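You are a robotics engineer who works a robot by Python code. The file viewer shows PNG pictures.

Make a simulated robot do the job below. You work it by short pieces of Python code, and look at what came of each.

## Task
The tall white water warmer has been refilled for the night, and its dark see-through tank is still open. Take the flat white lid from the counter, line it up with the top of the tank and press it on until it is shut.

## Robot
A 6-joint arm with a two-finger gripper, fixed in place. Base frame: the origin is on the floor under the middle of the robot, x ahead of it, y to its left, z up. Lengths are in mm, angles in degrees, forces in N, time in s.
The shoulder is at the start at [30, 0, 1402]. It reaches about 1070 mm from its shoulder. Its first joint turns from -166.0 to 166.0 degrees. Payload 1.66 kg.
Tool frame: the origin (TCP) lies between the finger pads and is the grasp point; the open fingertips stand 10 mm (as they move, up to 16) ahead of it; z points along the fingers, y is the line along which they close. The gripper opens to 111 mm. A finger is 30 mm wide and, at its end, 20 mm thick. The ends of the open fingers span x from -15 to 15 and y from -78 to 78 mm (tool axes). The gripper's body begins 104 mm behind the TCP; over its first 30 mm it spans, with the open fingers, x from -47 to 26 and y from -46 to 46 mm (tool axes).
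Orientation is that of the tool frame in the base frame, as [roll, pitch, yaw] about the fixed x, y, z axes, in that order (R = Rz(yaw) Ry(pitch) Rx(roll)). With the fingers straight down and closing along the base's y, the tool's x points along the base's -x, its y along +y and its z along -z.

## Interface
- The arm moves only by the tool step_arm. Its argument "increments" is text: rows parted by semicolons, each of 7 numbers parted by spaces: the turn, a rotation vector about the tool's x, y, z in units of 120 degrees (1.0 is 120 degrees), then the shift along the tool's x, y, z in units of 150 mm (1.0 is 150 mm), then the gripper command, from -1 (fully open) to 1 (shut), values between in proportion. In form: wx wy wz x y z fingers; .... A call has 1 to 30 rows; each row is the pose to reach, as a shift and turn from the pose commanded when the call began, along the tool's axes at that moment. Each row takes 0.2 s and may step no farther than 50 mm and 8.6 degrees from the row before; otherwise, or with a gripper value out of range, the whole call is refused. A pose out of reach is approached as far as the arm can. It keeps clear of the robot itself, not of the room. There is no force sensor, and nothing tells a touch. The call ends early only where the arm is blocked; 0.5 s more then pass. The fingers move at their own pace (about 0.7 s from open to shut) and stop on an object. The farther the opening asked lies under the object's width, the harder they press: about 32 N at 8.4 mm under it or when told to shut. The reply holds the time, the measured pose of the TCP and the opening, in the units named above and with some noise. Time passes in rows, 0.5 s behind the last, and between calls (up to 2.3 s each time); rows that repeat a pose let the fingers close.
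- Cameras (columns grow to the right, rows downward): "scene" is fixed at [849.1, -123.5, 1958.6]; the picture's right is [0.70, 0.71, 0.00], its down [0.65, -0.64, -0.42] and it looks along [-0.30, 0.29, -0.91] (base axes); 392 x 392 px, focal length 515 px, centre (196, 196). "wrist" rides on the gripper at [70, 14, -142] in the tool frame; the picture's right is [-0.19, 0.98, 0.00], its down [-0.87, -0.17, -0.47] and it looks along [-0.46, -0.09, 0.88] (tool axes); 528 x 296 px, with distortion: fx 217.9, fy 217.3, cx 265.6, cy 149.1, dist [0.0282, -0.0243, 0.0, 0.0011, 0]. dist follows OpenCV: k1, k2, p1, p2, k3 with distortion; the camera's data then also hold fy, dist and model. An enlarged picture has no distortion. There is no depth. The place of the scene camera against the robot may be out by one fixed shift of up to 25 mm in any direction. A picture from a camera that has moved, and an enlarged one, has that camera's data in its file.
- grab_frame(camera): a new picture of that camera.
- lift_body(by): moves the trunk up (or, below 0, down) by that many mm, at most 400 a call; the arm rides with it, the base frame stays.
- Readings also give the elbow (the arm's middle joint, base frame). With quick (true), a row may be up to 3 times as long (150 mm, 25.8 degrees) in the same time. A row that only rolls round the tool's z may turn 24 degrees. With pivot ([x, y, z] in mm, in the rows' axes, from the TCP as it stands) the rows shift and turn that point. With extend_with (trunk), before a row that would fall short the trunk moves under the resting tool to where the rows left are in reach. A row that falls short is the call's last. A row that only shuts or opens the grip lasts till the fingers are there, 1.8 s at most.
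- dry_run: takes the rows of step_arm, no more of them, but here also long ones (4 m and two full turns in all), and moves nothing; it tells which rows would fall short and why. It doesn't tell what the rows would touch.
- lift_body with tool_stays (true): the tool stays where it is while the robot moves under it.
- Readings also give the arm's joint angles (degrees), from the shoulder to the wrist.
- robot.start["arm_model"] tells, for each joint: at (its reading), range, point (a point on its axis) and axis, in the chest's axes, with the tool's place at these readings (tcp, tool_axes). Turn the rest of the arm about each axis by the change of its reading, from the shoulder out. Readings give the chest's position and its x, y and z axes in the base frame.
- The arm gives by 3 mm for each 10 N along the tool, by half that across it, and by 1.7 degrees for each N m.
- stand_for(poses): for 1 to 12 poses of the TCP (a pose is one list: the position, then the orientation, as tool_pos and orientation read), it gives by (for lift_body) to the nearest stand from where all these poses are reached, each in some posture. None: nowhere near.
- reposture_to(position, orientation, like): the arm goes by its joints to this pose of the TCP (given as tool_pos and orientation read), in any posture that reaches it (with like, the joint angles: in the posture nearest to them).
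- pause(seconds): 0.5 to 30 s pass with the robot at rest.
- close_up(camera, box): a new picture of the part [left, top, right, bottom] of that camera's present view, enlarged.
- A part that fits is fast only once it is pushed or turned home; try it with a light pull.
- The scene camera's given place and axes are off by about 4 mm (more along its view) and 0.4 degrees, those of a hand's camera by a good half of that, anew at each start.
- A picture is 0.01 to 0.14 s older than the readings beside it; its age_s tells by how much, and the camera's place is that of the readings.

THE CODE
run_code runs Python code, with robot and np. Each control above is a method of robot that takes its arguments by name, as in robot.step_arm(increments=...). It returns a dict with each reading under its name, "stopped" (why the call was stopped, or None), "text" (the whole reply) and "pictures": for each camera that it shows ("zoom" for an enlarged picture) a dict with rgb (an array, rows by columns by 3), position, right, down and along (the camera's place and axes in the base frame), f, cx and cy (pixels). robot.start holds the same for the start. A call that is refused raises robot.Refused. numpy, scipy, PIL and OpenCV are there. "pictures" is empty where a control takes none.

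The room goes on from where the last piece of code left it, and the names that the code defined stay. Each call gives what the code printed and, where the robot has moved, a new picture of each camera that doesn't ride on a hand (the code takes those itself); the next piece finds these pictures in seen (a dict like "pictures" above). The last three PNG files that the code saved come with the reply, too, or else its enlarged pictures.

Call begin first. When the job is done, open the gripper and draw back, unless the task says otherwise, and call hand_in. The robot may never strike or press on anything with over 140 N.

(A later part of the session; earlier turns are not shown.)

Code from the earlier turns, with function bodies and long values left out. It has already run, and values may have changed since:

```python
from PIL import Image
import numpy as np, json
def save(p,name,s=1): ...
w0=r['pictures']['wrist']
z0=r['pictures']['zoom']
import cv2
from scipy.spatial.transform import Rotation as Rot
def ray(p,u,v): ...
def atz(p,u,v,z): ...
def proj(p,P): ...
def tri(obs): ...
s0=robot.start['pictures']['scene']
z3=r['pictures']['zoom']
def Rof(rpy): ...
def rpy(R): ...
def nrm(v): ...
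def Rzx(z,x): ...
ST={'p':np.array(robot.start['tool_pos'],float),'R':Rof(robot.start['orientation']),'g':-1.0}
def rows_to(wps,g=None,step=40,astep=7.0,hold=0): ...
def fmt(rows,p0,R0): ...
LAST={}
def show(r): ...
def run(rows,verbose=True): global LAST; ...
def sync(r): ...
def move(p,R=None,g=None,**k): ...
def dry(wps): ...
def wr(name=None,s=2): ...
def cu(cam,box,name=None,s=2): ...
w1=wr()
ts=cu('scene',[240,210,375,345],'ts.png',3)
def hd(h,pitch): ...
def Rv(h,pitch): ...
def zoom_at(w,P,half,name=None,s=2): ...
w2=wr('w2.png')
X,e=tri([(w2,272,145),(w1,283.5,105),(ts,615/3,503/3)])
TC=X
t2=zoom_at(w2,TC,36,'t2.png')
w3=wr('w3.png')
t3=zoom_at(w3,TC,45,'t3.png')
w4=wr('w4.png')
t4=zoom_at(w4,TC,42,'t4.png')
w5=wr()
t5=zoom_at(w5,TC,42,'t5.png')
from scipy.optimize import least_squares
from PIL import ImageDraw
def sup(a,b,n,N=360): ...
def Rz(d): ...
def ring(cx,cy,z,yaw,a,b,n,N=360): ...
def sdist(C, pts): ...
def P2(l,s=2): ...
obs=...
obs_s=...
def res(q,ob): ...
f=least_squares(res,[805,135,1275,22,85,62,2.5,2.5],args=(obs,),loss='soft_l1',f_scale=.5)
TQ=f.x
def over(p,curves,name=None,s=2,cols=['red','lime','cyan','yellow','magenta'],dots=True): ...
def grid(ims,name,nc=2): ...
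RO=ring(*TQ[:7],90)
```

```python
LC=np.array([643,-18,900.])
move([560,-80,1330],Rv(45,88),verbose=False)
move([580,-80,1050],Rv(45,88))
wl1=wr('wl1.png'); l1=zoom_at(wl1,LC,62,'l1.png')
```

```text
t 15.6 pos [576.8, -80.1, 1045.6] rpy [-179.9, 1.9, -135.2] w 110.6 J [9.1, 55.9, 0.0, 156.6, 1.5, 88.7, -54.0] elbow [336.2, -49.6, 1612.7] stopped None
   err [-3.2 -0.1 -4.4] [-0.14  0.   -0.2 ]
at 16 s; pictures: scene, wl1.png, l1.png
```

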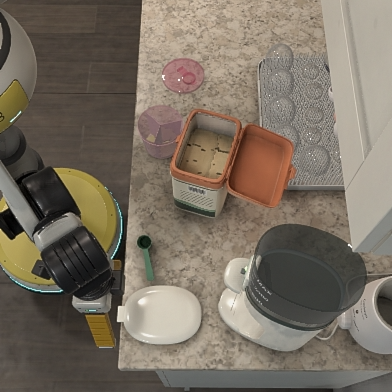

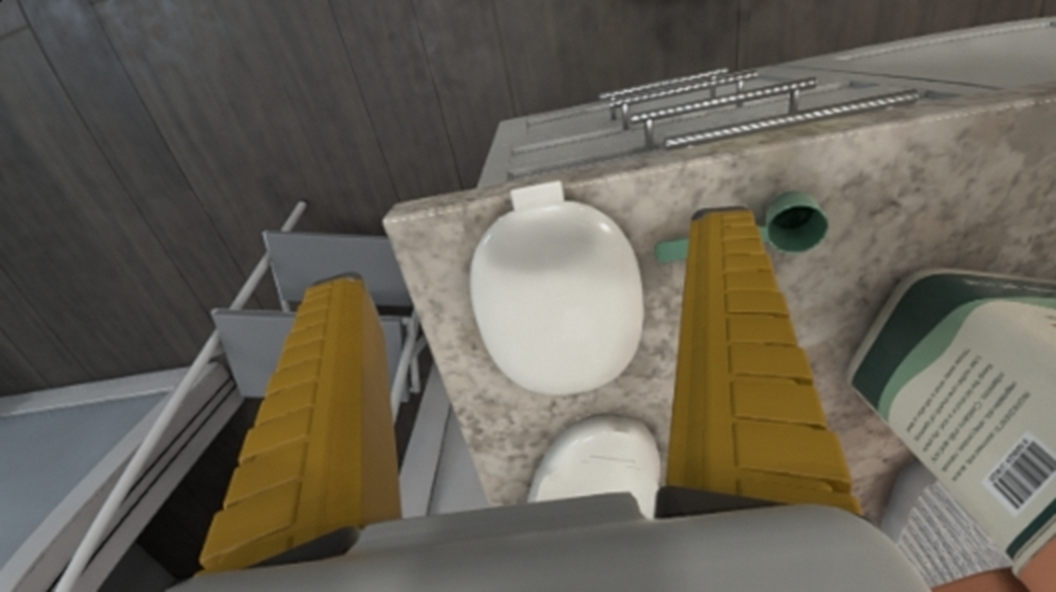

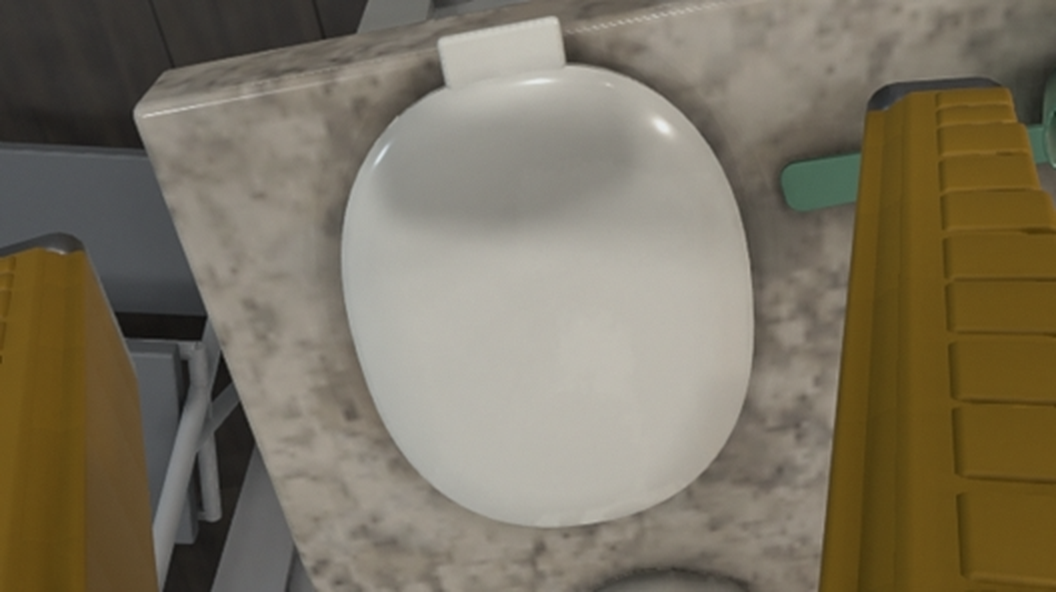

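```python
print('tab c1',tri([(l1,438/2,39/2),(z3,357/2,168/2)]))
print('tab c2',tri([(l1,557/2,16/2),(z3,390/2,120/2)]))
print('ctr corner',tri([(l1,137/2,115/2),(z3,285/2,298/2)]))
print('stool step corner',tri([(wl1,263/2,232/2),(w0,459/2,320/2)]),tri([(wl1,213/2,310/2),(w0,466/2,371/2)]))
print('stool foot',tri([(wl1,302/2,203/2),(w0,466/2,293/2)]))
print('handle',tri([(w2,243/2,270/2),(w1,255/2,150/2),(w3,225/2,138/2)]),tri([(w2,405/2,226/2),(w1,406/2,105/2)]))
def Rh(h,pitch=0,ydown=True):
    z=hd(h,pitch); x=hd(h-90,0) if ydown else hd(h+90,0)
    return Rzx(z,x)
for yd in (True,False):
    poses=[[578,-85,905,*rpy(Rh(45,0,yd))],[721,102,1285,*rpy(Rh(23,0,yd))]]
    print(yd,robot.stand_for(poses=[[float(a) for a in p] for p in poses])['text'])
    dry([([500,-160,1030],Rv(45,60)),([500,-160,960],Rh(45,0,yd)),([578,-85,905],Rh(45,0,yd)),([578,-85,1320],Rh(23,0,yd)),([721,102,1285],Rh(23,0,yd))])
```

```text
tab c1 (array([581.84, -91.51, 928.44]), [0.6, 0.6])
tab c2 (array([561.38, -69.58, 925.17]), [0.5, 0.5])
ctr corner (array([ 644.52, -146.23,  925.45]), [0.6, 0.6])
stool step corner (array([1180.95, -432.56,  211.09]), [1.9, 1.9]) (array([1261.5 , -398.54,  422.62]), [1.7, 1.7])
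stool foot (array([1162.47, -426.57,   31.2 ]), [0.8, 0.8])
handle (array([ 879.19, -127.85, 1208.7 ]), [22.6, 57.2, 35.7]) (array([1208.23,   28.85,  911.95]), [1.4, 1.4])
True by: None
would fall short: row 2, 3, 4, 5, 6, 7, 8, 9, 10, 11, 12, 13 (row 2: joint 3 at its end (1 is at the shoulder); short by 55.0 mm and 13.0 degrees; the last pose is in reach with the trunk moved by -50.0 mm; with extend_with the robot looks for a place from which the rows are in reach)
False by: None
would fall short: row 2, 3, 4, 5, 6, 7, 8, 9, 10, 11, 12, 13 (row 2: joint 3 at its end (1 is at the shoulder); short by 55.0 mm and 13.0 degrees; the last pose is in reach with the trunk moved by -50.0 mm; with extend_with the robot looks for a place from which the rows are in reach)
at 16 s; pictures: scene
```

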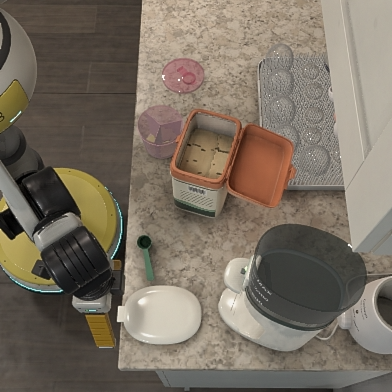

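```python
def sf(*poses):
    return robot.stand_for(poses=[[float(a) for a in [*p,*rpy(R)]] for p,R in poses])['text']
for yd in (True,False):
    print(yd,'grasp',sf(([572,-80,927],Rh(45,0,yd))),'pre',sf(([500,-160,927],Rh(45,0,yd))),'tank',sf(([721,102,1285],Rh(23,0,yd))), 'tank45',sf(([721,102,1285],Rh(45,0,yd))))
print(robot.start['arm_model'])
print(LAST['text'])
```

```text
True grasp by: -400.0 pre by: -400.0 tank by: -100.0 tank45 by: 0.0
False grasp by: -400.0 pre by: -400.0 tank by: -100.0 tank45 by: 0.0
{'at': [3.42, 2.42, 0.0, 102.0, 0.0, 90.0, -3.43], 'range': [[-164.0, 164.0], [-52.0, 84.0], [0.0, 0.0], [28.0, 167.0], [-164.0, 164.0], [-115.0, 115.0], [-172.0, 172.0]], 'point': [[30.0, 0.0, -167.5], [30.0, 0.0, 0.0], [34.7, -0.3, 112.2], [45.8, -0.9, 374.1], [383.2, -21.1, 302.2], [483.0, -27.1, 302.2], [483.0, -27.1, 237.2]], 'axis': [[0.0, 0.0, -1.0], [0.0, 0.0, 0.0], [0.0, 0.0, 0.0], [0.0, 0.0, 0.0], [0.9982, -0.0597, 0.0], [0.0597, 0.9982, -0.0001], [0.0001, -0.0001, -1.0]], 'slides': [False, False, False, False, False, False, False], 'tcp': [483.1, -27.1, 52.4], 'tool_axes': [[-1.0, -0.0002, -0.0001], [-0.0002, 1.0, -0.0001], [0.0001, -0.0001, -1.0]]}
time: 15.6
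tool_pos: [576.8, -80.1, 1045.6]
orientation: [-179.9, 1.9, -135.2]
width: 110.6
joint angles: [9.1, 55.9, 0.0, 156.6, 1.5, 88.7, -54.0]
elbow: [336.2, -49.6, 1612.7]
joints allow a turn about the tool's z of: [220.0, -110.0]
trunk travel left (down, up): [-400.0, 190.0]
chest position: [1.0, 0.4, 1402.9]
chest axes: [[1.0, 0.0, -0.0001], [0.0, 1.0, 0.0], [0.0001, 0.0, 1.0]]
at 16 s; pictures: scene
```

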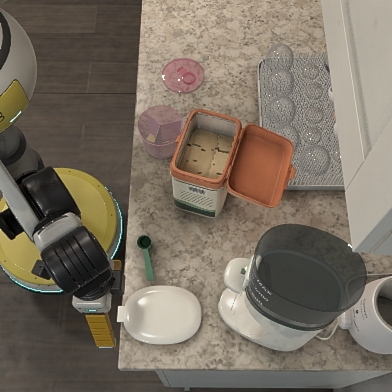

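```python
move([530,-130,1080],Rv(45,88))
r=robot.lift_body(by=-400,tool_stays=True); show(r); print(r['text'])
sync(r)
move([545,-110,990],Rv(45,55))
wl2=wr('wl2.png'); l2=zoom_at(wl2,[620,-35,925],62,'l2.png')
```

```text
t 16.4 pos [527.9, -128.7, 1075.1] rpy [-179.9, 2.2, -135.1] w 110.6 J [15.5, 49.2, 0.0, 158.8, 1.9, 88.8, -60.5] elbow [301.0, -73.9, 1649.4] stopped None
   err [-2.1  1.3 -4.9] [ 0.07 -0.21 -0.1 ]
t 22.7 pos [526.8, -130.3, 1076.3] rpy [-179.9, 2.0, -135.1] w 110.6 J [15.4, 10.3, 0.0, 97.7, 1.6, 88.9, -60.4] elbow [91.8, -16.1, 1373.2] stopped None
time: 22.7
tool_pos: [526.8, -130.3, 1076.3]
orientation: [-179.9, 2.0, -135.1]
width: 110.6
joint angles: [15.4, 10.3, 0.0, 97.7, 1.6, 88.9, -60.4]
elbow: [91.8, -16.1, 1373.2]
trunk travel left (down, up): [0.0, 590.0]
chest position: [0.2, 0.3, 1004.4]
chest axes: [[1.0, 0.0, 0.0], [0.0, 1.0, 0.0], [0.0, 0.0, 1.0]]
t 24.1 pos [546.4, -110.6, 989.5] rpy [179.9, 34.9, -135.1] w 110.6 J [26.9, 10.6, 0.0, 121.1, 33.6, 79.7, -75.0] elbow [91.8, -31.2, 1375.5] stopped None
   err [ 1.4 -0.6 -0.5] [-0.01  0.13 -0.04]
at 24 s; pictures: scene, wl2.png, l2.png
```

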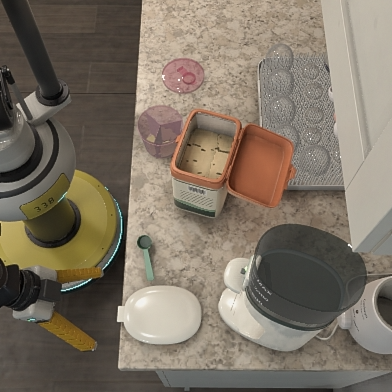

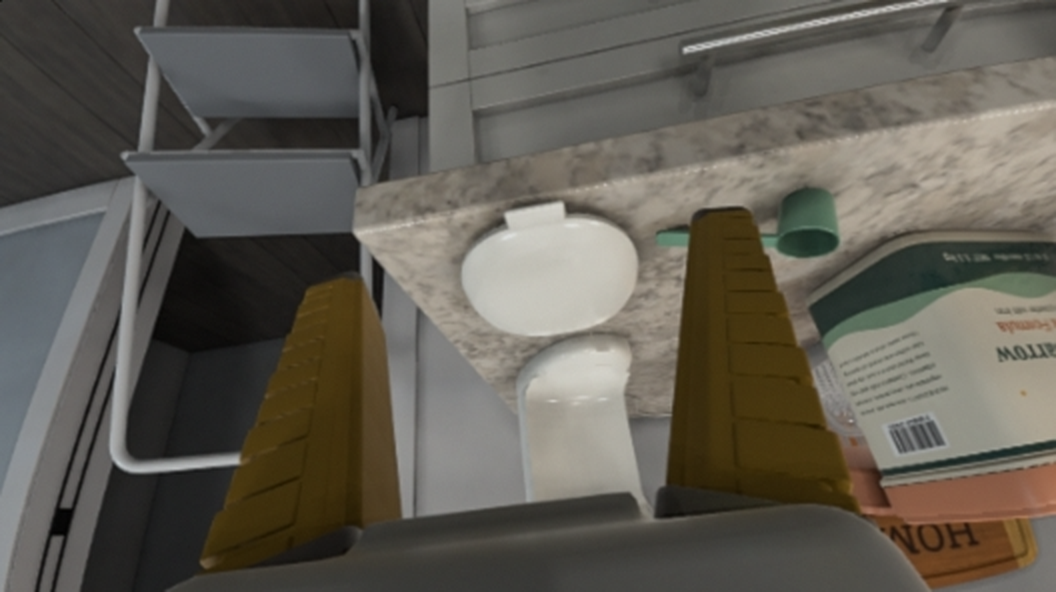

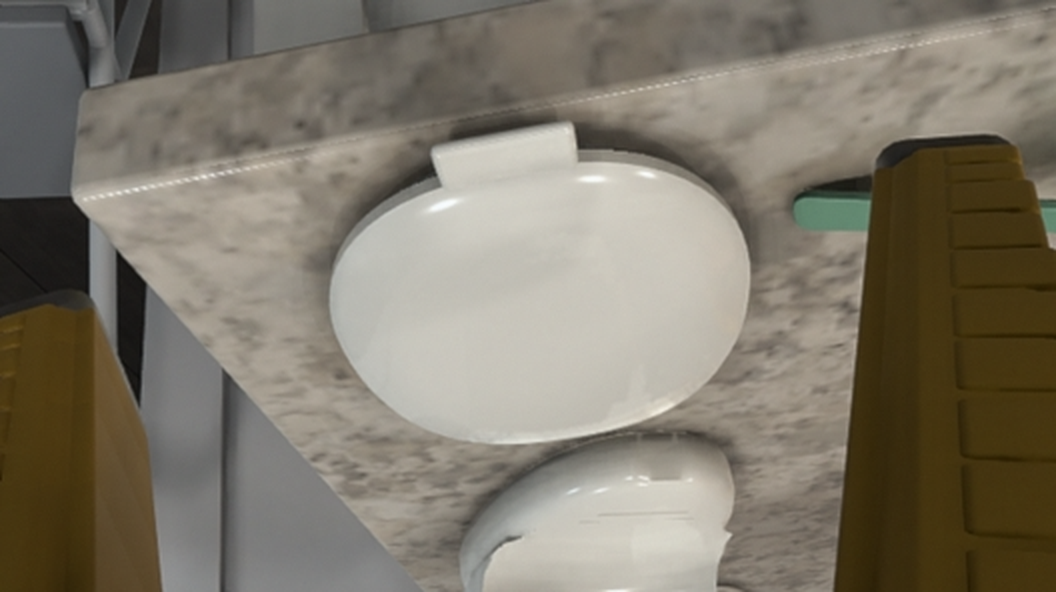

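```python
print('tab c1',tri([(l1,438/2,39/2),(z3,357/2,168/2),(l2,432/2,152/2)]))
print('tab c2',tri([(l1,557/2,16/2),(z3,390/2,120/2),(l2,572/2,126/2)]))
print('ctr corner',tri([(l1,137/2,115/2),(z3,285/2,298/2),(l2,76/2,200/2)]))
for yd in (True,False):
    dry([([525,-135,970],Rv(48,15)),([525,-135,950],Rh(48,0,yd)),([530,-130,930],Rh(48,0,yd))])
```

```text
tab c1 (array([582.94, -91.32, 923.02]), [1.0, 0.9, 0.7])
tab c2 (array([561.65, -69.32, 922.7 ]), [0.7, 0.6, 0.5])
ctr corner (array([ 649.86, -147.6 ,  911.38]), [1.3, 1.9, 1.6])
would fall short: row 6, 7 (row 6: joint 6 at its end (1 is at the shoulder); short by 2.0 mm and 8.0 degrees; another posture of the arm reaches the last pose; with extend_with the robot looks for a place from which the rows are in reach)
every row is in reach
at 24 s; pictures: scene
```

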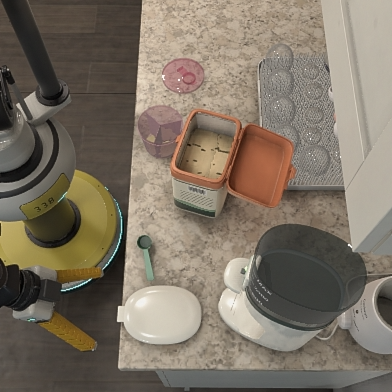

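```python
run(rows_to([([525,-135,990],Rv(48,15)),([525,-135,960],Rh(48,0,False)),([530,-130,932],Rh(48,0,False))]))
wl3=wr('wl3.png'); l3=zoom_at(wl3,[600,-50,922],40,'l3.png')
```

```text
t 28.6 pos [530.5, -128.3, 931.8] rpy [89.9, -0.2, 138.1] w 110.6 J [43.3, 45.8, 0.0, 165.1, 90.0, 91.2, 0.1] elbow [226.1, -184.9, 1264.0] stopped None
   err [ 0.5  1.7 -0.2] [0.21 0.08 0.1 ]
at 29 s; pictures: scene, wl3.png, l3.png
```

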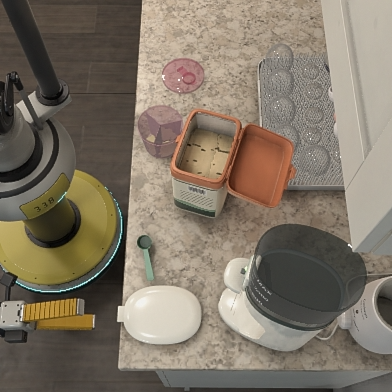

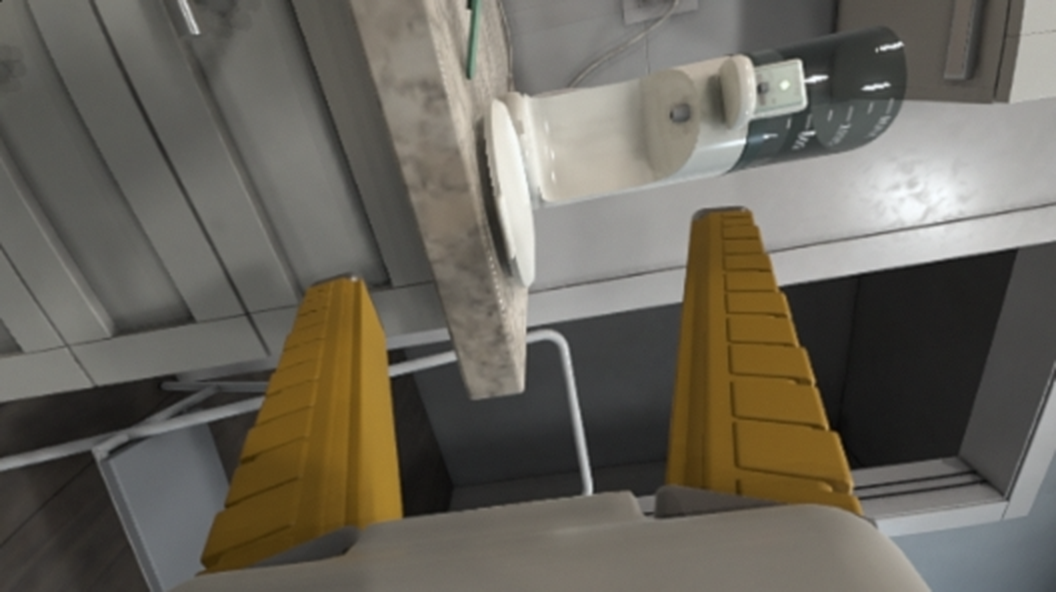

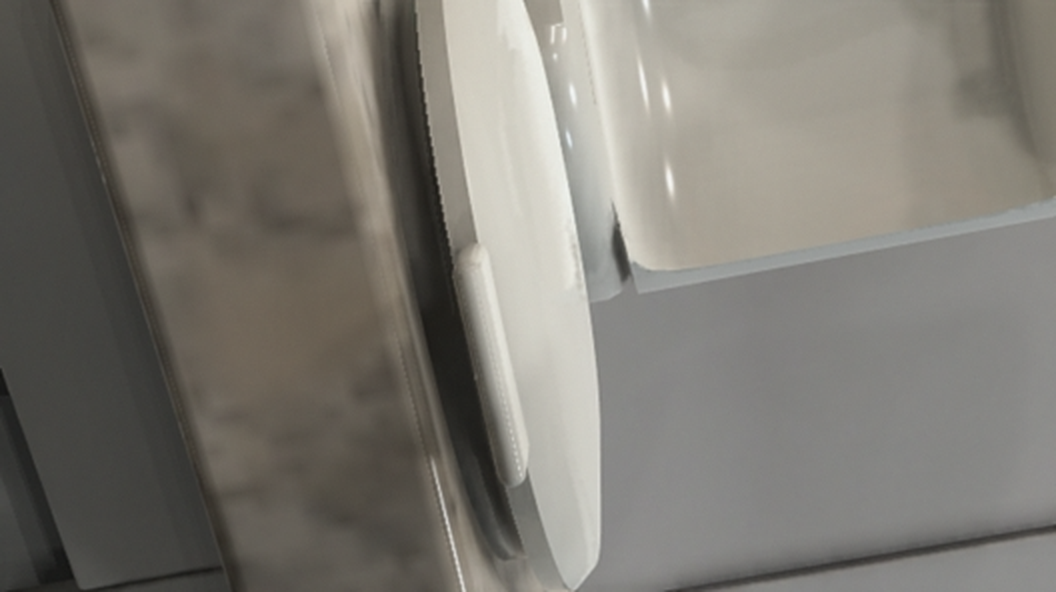

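```python
def upright(p,target,fov_mm,W=1200,H=600):
    o=np.array(p['position'],float);a=nrm(np.array(target)-o);rt=nrm(np.cross(a,[0,0,1]));dn=np.cross(a,rt)
    f=W*np.linalg.norm(np.array(target)-o)/fov_mm
    q={'position':o,'along':a,'right':rt,'down':dn,'f':f,'cx':W/2,'cy':H/2}
    uu,vv=np.meshgrid(np.arange(W),np.arange(H))
    P=o+a+((uu.ravel()-W/2)/f)[:,None]*rt+((vv.ravel()-H/2)/f)[:,None]*dn
    m=proj(p,P).reshape(H,W,2).astype(np.float32)
    q['rgb']=cv2.remap(p['rgb'],m[...,0],m[...,1],cv2.INTER_CUBIC);return q
l3b=zoom_at(wl3,[615,-40,922],58)
move([548,-135,908],Rh(58,0,False))
wl4=wr(); l4=zoom_at(wl4,[615,-40,922],58); l4z=zoom_at(wl4,[575,-78,920],25)
u3=upright(l3b,[615,-40,922],150,1200,400);u4=upright(l4,[615,-40,922],150,1200,400);u4z=upright(l4z,[575,-78,920],60,1200,400)
grid([Image.fromarray(u['rgb']) for u in (u3,u4,u4z)],'u.png',1)
print(u3['position'],u4['position'])
```

```text
t 29.5 pos [548.9, -133.9, 907.6] rpy [89.9, 0.0, 148.4] w 110.6 J [41.8, 52.8, 0.0, 159.3, 90.1, 100.2, 0.1] elbow [251.6, -200.3, 1234.1] stopped None
   err [ 0.9  1.1 -0.4] [ 0.08 -0.05  0.4 ]
[ 383.9 -186.2  944.5] [ 415.5 -218.   921.8]
at 29 s; pictures: scene, u.png
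```

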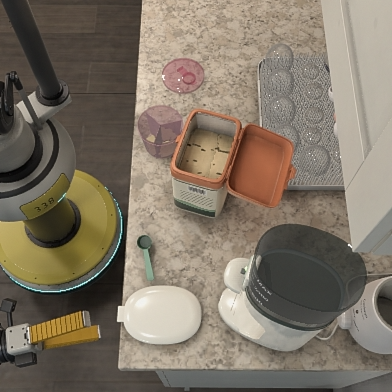

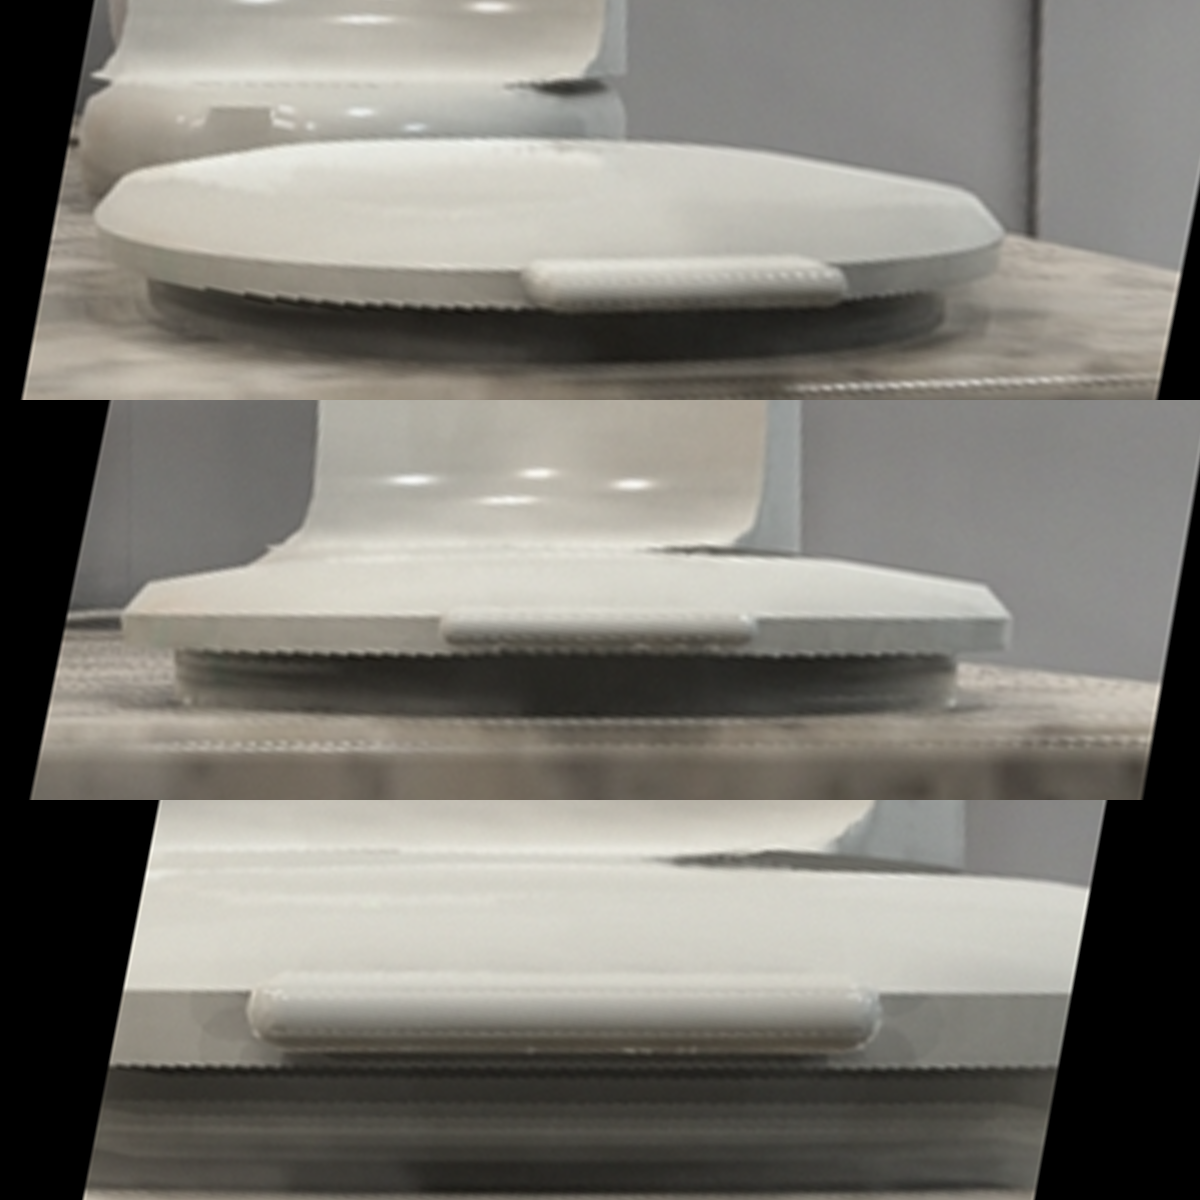

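```python
def topview(p,c,z,half=100,S=5,h=45):
    N=int(2*half*S);a=(np.arange(N)-N/2)/S
    U,V=np.meshgrid(a,a); e1=hd(h,0); e2=hd(h-90,0)
    P=np.array([c[0],c[1],z])+U.ravel()[:,None]*e1+V.ravel()[:,None]*e2
    m=proj(p,P).reshape(N,N,2).astype(np.float32)
    return Image.fromarray(cv2.remap(p['rgb'],m[...,0],m[...,1],cv2.INTER_CUBIC))
# counter top edge from l1 and l2 (highlight line)
for zc in (909,911):
  print(zc)
  for p,pts in ((l1,[(141,116),(215,103),(570,33),(720,3)]),(l2,[(85,199),(220,170),(600,97),(800,58),(1000,20)])):
    Q=np.array([atz(p,*P2(a),zc) for a in pts]);print(Q[:,:2].ravel(), Q@hd(45,0), np.degrees(np.arctan2(*(Q[-1]-Q[0])[[1,0]])))
# vertical measures in u4z / u4
def zplane(p,u,v,P0,n):
    o,d=ray(p,u,v);return o+d*((np.array(P0)-o)@n)/(d@n)
n45=hd(45,0)
T0=np.array([572.3,-80.3,921])
for nm,u,v in (('tab top',560,973),('tab bot',560,1051),('tab L',247,1012),('tab R',882,1012)): print(nm,zplane(u4z,u,v-800,T0,n45))
for nm,u,v in (('brim top',200,992),('brim bot',200,1067)): print(nm,zplane(u4z,u,v-800,T0+15*n45,n45))
for nm,u,v in (('edge hl',600,745),('plug bot',600,718)): print(nm,zplane(u4,u,v-400,T0+(8 if nm[0]=='e' else 20)*n45,n45))
grid([topview(l1,[625,-28],920,110,3.5),topview(z3,[625,-28],920,110,3.5),topview(l2,[625,-28],920,110,3.5),topview(z0,[625,-28],920,110,3.5)],'g2.png')
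```

```text
909
[ 651.88 -146.28  637.02 -130.87  566.51  -60.73  537.97  -32.49] [357.51 357.9  357.64 357.43] 135.03139410798008
[ 649.8  -144.37  625.13 -121.17  561.97  -57.85  530.24  -26.32  499.8     4.4 ] [357.39 356.35 356.47 356.33 356.53] 135.23579181246598
911
[ 650.89 -146.12  636.13 -130.82  566.13  -61.18  537.8   -33.16] [356.92 357.31 357.05 356.84] 135.03139410798008
[ 647.08 -145.05  622.73 -122.16  560.38  -59.65  529.06  -28.52  499.01    1.81] [354.99 353.96 354.07 353.94 354.13] 135.235791812466
tab top [570.94 -78.94 921.36]
tab bot [570.94 -78.94 917.52]
tab L [560.11 -68.11 919.45]
tab R [582.2  -90.2  919.43]
brim top [568.79 -55.57 920.33]
brim bot [568.78 -55.57 916.4 ]
edge hl [577.12 -73.8  907.28]
plug bot [586.08 -65.8  909.36]
at 29 s; pictures: g2.png
```

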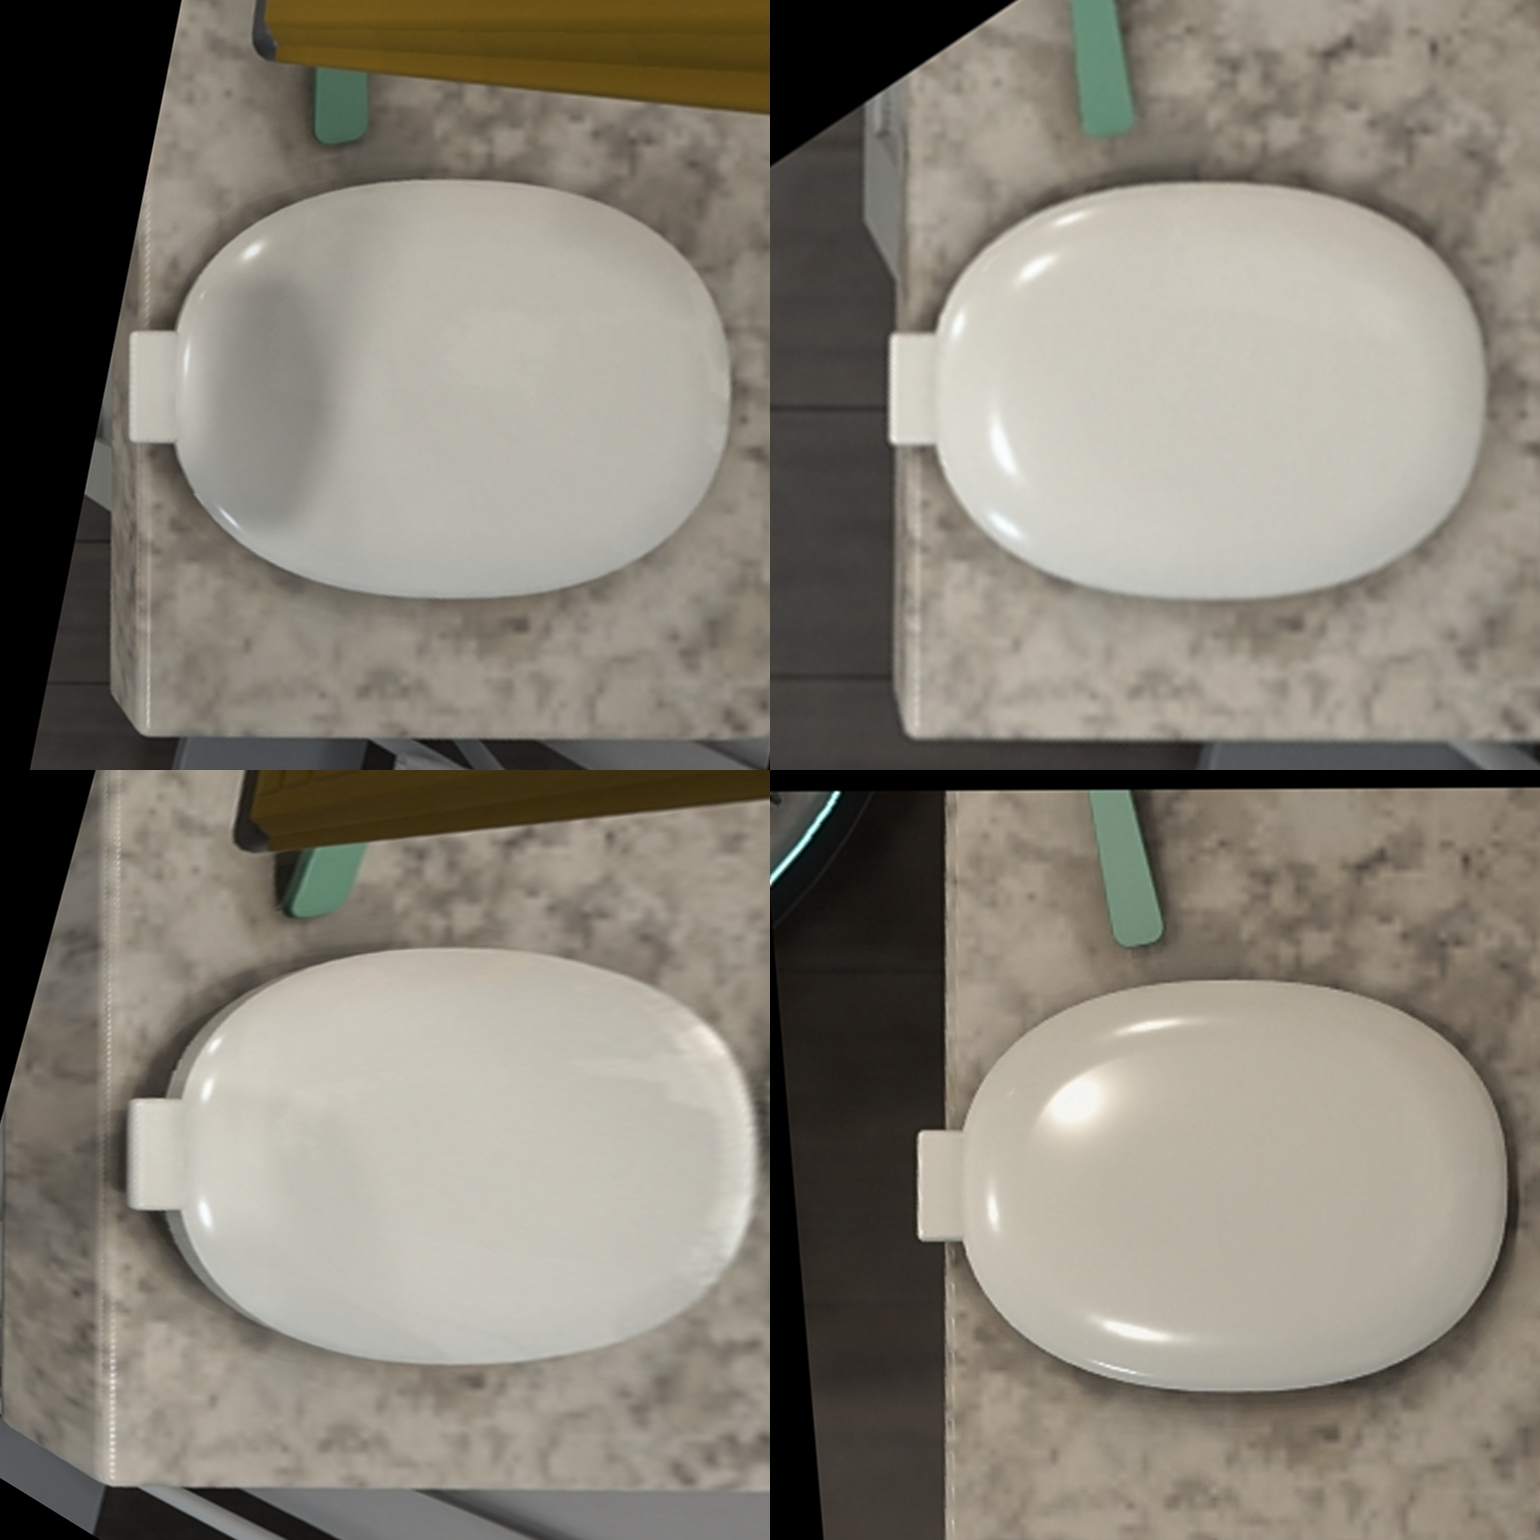

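```python
U=hd(45,0);V=hd(-45,0);Z=np.array([0,0,1.])
def uvz(u,v,z): return U*u+V*v+Z*z
def touv(P): P=np.array(P,float); return np.stack([P@U,P@V,P@Z],-1)
def grip(g,n=5):
    return run([(ST['p'],ST['R'],g)]*n)
move(uvz(300,462.3,932),Rh(48,0,False))
grip(1.0)
wc=wr('wc.png'); rc=LAST
tcp=np.array(rc['tool_pos']);Rt=Rof(rc['orientation'])
c1=zoom_at(wc,tcp+Rt@[0,0,5],25,'c1.png')
sc=seen['scene'] if False else robot.grab_frame(camera='scene')['pictures']['scene']
u,v=proj(sc,tcp+[0,0,0])[0]; c2=cu('scene',[u-30,v-35,u+40,v+35],'c2.png')
print(proj(c1,[tcp+Rt@a for a in ([15,0,10],[15,0,16],[-15,0,10],[0,0,0],[15,0,0],[15,0,-20])])*2)
```

```text
t 30.3 pos [537.7, -113.3, 932.7] rpy [90.1, -0.1, 138.2] w 110.6 J [41.3, 45.5, 0.0, 165.2, 89.9, 89.5, 0.1] elbow [231.3, -176.8, 1268.4] stopped None
   err [-1.33  1.46  0.7 ] [-0.01  0.14  0.2 ]
t 32.2 pos [537.8, -113.4, 932.7] rpy [90.1, -0.1, 138.2] w 0.0 J [41.3, 45.5, 0.0, 165.2, 89.9, 89.6, 0.1] elbow [229.0, -176.0, 1266.0] stopped None
   err [-1.23  1.36  0.7 ] [-0.01  0.14  0.2 ]
[[484.1   52.85]
 [485.16  20.67]
 [570.59 466.84]
 [529.81 336.53]
 [482.18 111.5 ]
 [477.57 252.05]]
at 32 s; pictures: scene, wc.png, c1.png, c2.png
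```

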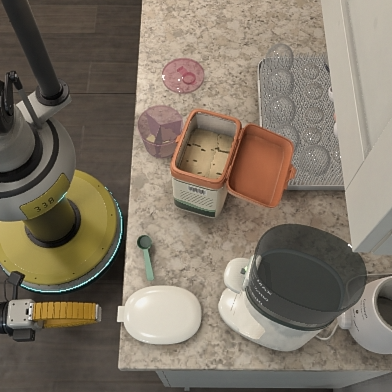

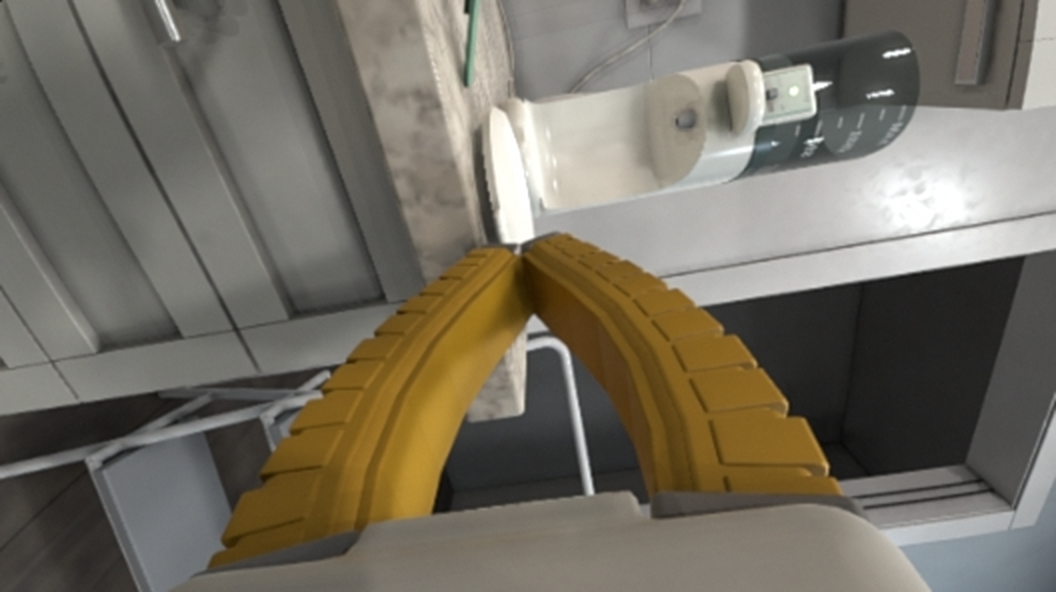

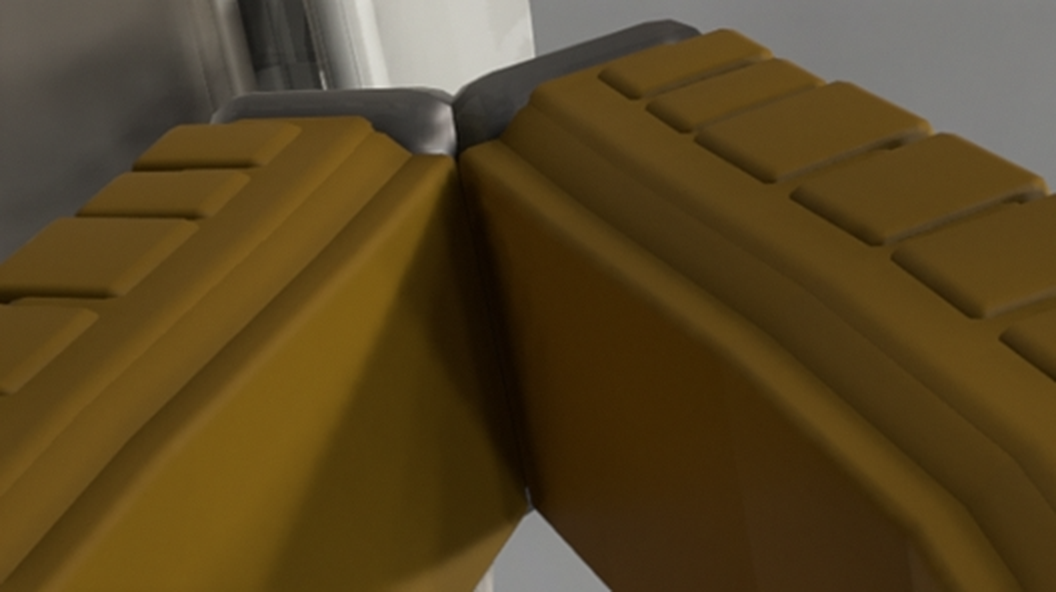

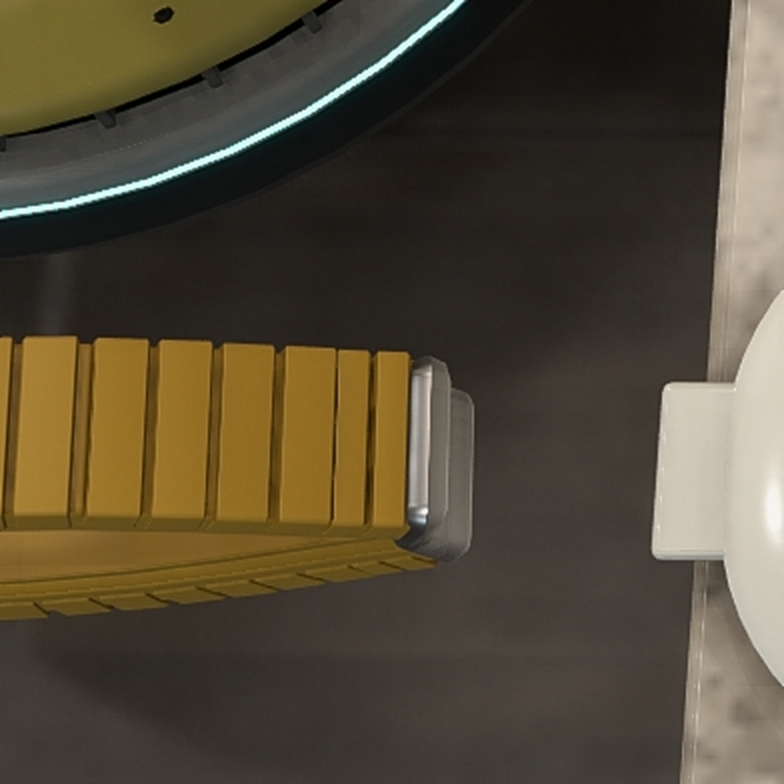

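```python
SC=np.array(s0['position'])
Pp=np.array([560,-130,1200.]);xv=nrm(Pp-SC)
zt=hd(45,0);zt=nrm(zt-xv*(zt@xv));Rp=Rzx(zt,xv)
run(rows_to([(uvz(280,470,990),Rh(48,0,False)),(Pp,Rp)]))
prof=[]
def gw(w): return 1-2*w/110.6
for w in (0,6,20):
    if w: grip(gw(w),4)
    tcp=np.array(LAST['tool_pos']);Rt=Rof(LAST['orientation'])
    u,v=proj(s0,tcp)[0]; c=cu('scene',[max(0,u-40),v-30,max(0,u-40)+66,v+36]); prof.append((c,tcp,Rt,LAST['width']))
grid([Image.fromarray(c[0]['rgb']).resize((784,784),Image.LANCZOS) for c in prof],'prof.png',3)
```

```text
t 35.3 pos [561.4, -128.9, 1197.3] rpy [135.0, 68.9, -177.9] w 0.0 J [39.8, 9.1, 0.0, 109.1, 75.3, 89.0, -74.5] elbow [74.9, -38.2, 1373.3] stopped None
   err [ 1.4  1.1 -2.7] [-0.24  0.23  0.2 ]
t 36.6 pos [561.2, -128.8, 1197.1] rpy [134.7, 68.9, -178.2] w 6.9 J [39.9, 9.1, 0.0, 109.2, 75.4, 89.0, -74.4] elbow [74.9, -38.2, 1373.3] stopped None
   err [ 1.2  1.2 -2.9] [-0.13  0.23  0.18]
t 38.0 pos [561.2, -128.8, 1197.1] rpy [134.7, 68.9, -178.2] w 20.4 J [39.9, 9.1, 0.0, 109.2, 75.4, 89.0, -74.4] elbow [74.9, -38.2, 1373.3] stopped None
   err [ 1.2  1.2 -2.9] [-0.13  0.23  0.18]
at 38 s; pictures: scene
```

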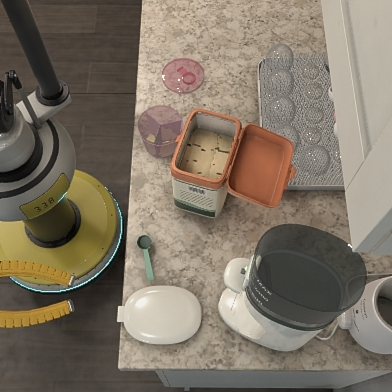

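View /workdir/runs/start0/prof.png

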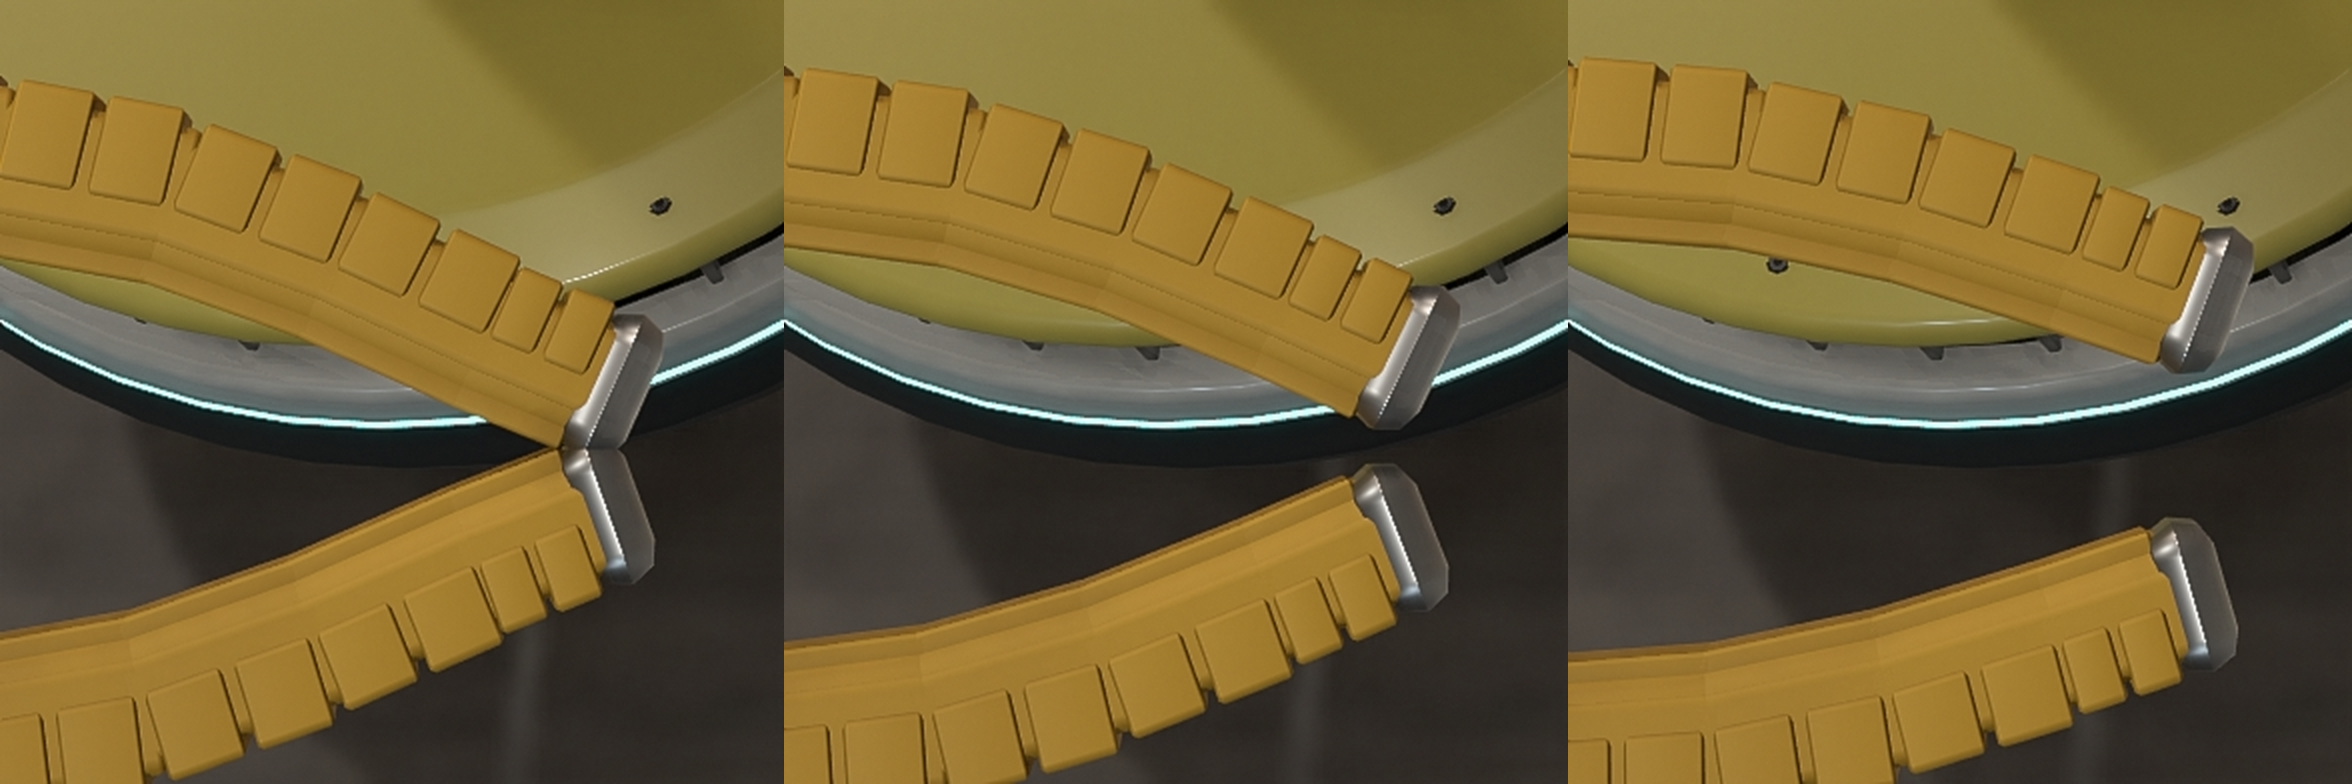

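```python
X,e=tri([(w1,282,188),(w3,256,248)]);print('cab corner',X,touv(X),e)
print(sf((uvz(346.5,461,925),Rv(45,90)),([716.6,99.8,1330],Rv(23,90)),([716.6,99.8,1290],Rv(23,90))))
grip(gw(50),3)
run(rows_to([(uvz(330,461,1100),Rv(45,90))]))
r=robot.lift_body(by=230,tool_stays=True); show(r); sync(r)
move(uvz(345,461,975),Rv(45,90))
wa=wr('wa.png'); a1=zoom_at(wa,uvz(356,461,921),40,'a1.png')
```

```text
cab corner [ 824.    108.02 1457.09] [ 659.04  506.28 1457.09] [2.6, 2.6]
by: 400.0
t 39.2 pos [561.2, -128.8, 1197.1] rpy [134.7, 68.9, -178.2] w 51.2 J [39.9, 9.1, 0.0, 109.2, 75.4, 89.0, -74.4] elbow [74.9, -38.2, 1373.3] stopped None
   err [ 1.2  1.2 -2.9] [-0.13  0.23  0.18]
t 42.0 pos [559.3, -90.8, 1099.8] rpy [180.0, -0.1, -135.0] w 51.2 J [9.7, 14.4, 0.0, 92.8, -0.1, 90.2, -54.7] elbow [118.6, -18.0, 1368.3] stopped None
   err [-0.02  1.83 -0.2 ] [-0.07  0.07  0.  ]
t 45.9 pos [558.8, -90.9, 1099.4] rpy [179.9, -0.1, -135.0] w 51.2 J [9.7, 26.8, 0.0, 128.9, 0.0, 90.3, -54.7] elbow [195.4, -30.4, 1565.5] stopped None
t 47.1 pos [570.7, -80.4, 976.0] rpy [179.9, -0.1, -135.0] w 51.2 J [8.3, 42.1, 0.0, 145.3, -0.1, 90.3, -53.3] elbow [277.5, -37.5, 1507.9] stopped None
   err [0.77 1.62 1.  ] [-0.    0.14 -0.  ]
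at 47 s; pictures: scene, wa.png, a1.png
```

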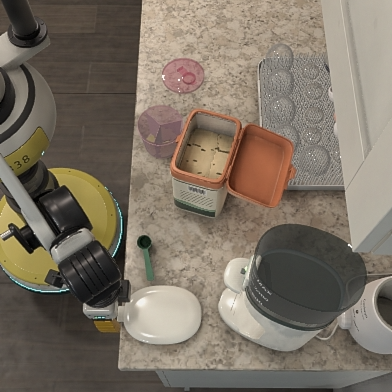

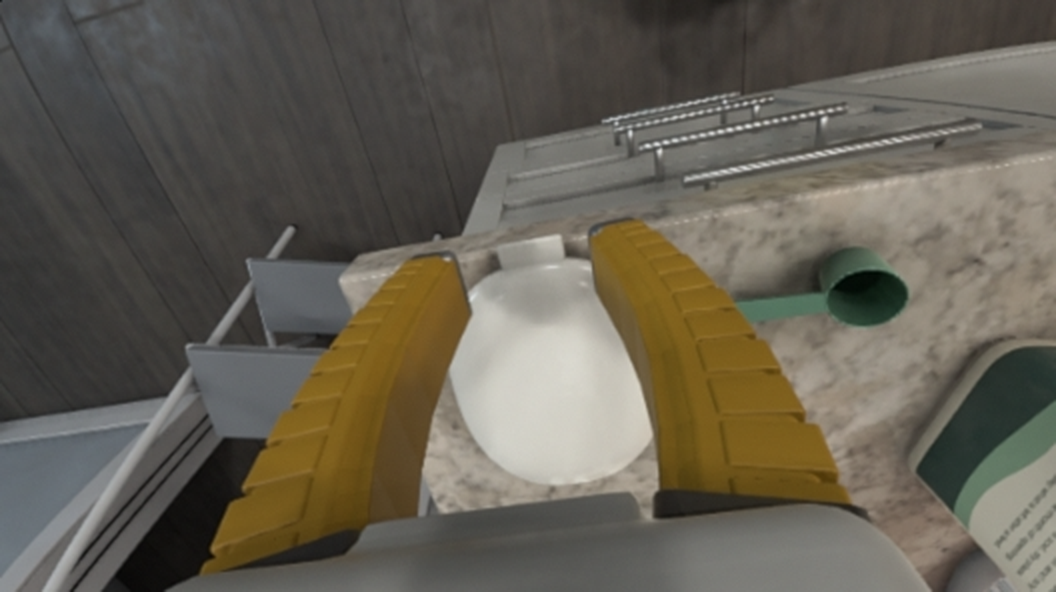

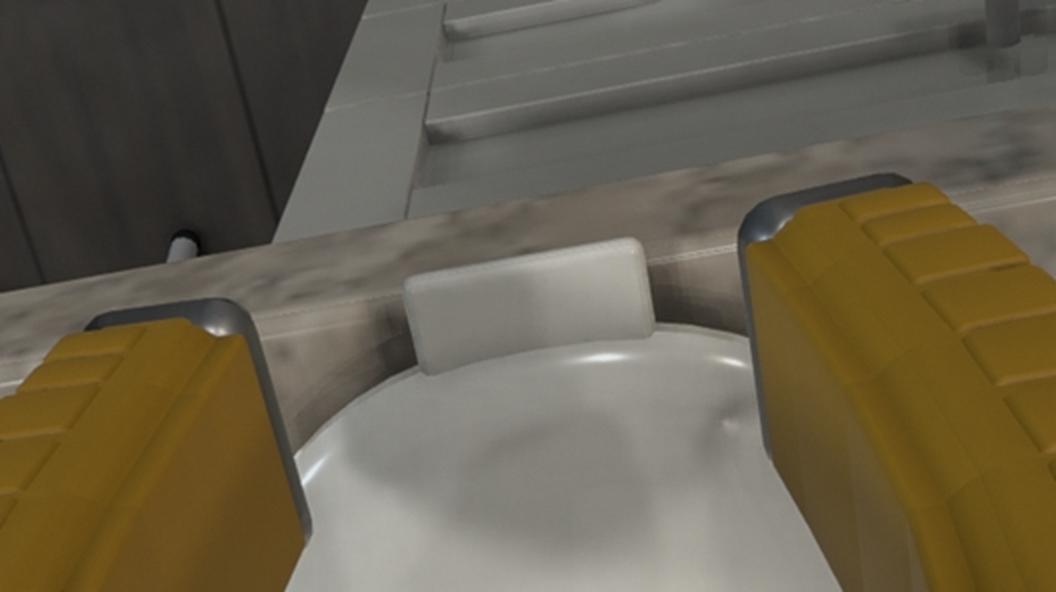

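```python
move(uvz(344,461,941),step=12,hold=1)
wa2=wr(); a2=zoom_at(wa2,uvz(352,461,921),36,'a2.png')
tcp=np.array(LAST['tool_pos']);Rt=Rof(LAST['orientation']);print(touv(tcp))
sc=robot.grab_frame(camera='scene')['pictures']['scene']
c=cu('scene',[85,285,150,350],'c.png')
```

```text
t 48.2 pos [569.4, -81.5, 942.7] rpy [179.9, -0.1, -135.0] w 51.2 J [8.6, 46.4, 0.0, 149.4, 0.0, 90.3, -53.6] elbow [298.4, -41.9, 1488.5] stopped None
   err [0.18 1.23 1.7 ] [-0.    0.14 -0.  ]
[345.   460.26 942.7 ]
at 48 s; pictures: scene, a2.png, c.png
```

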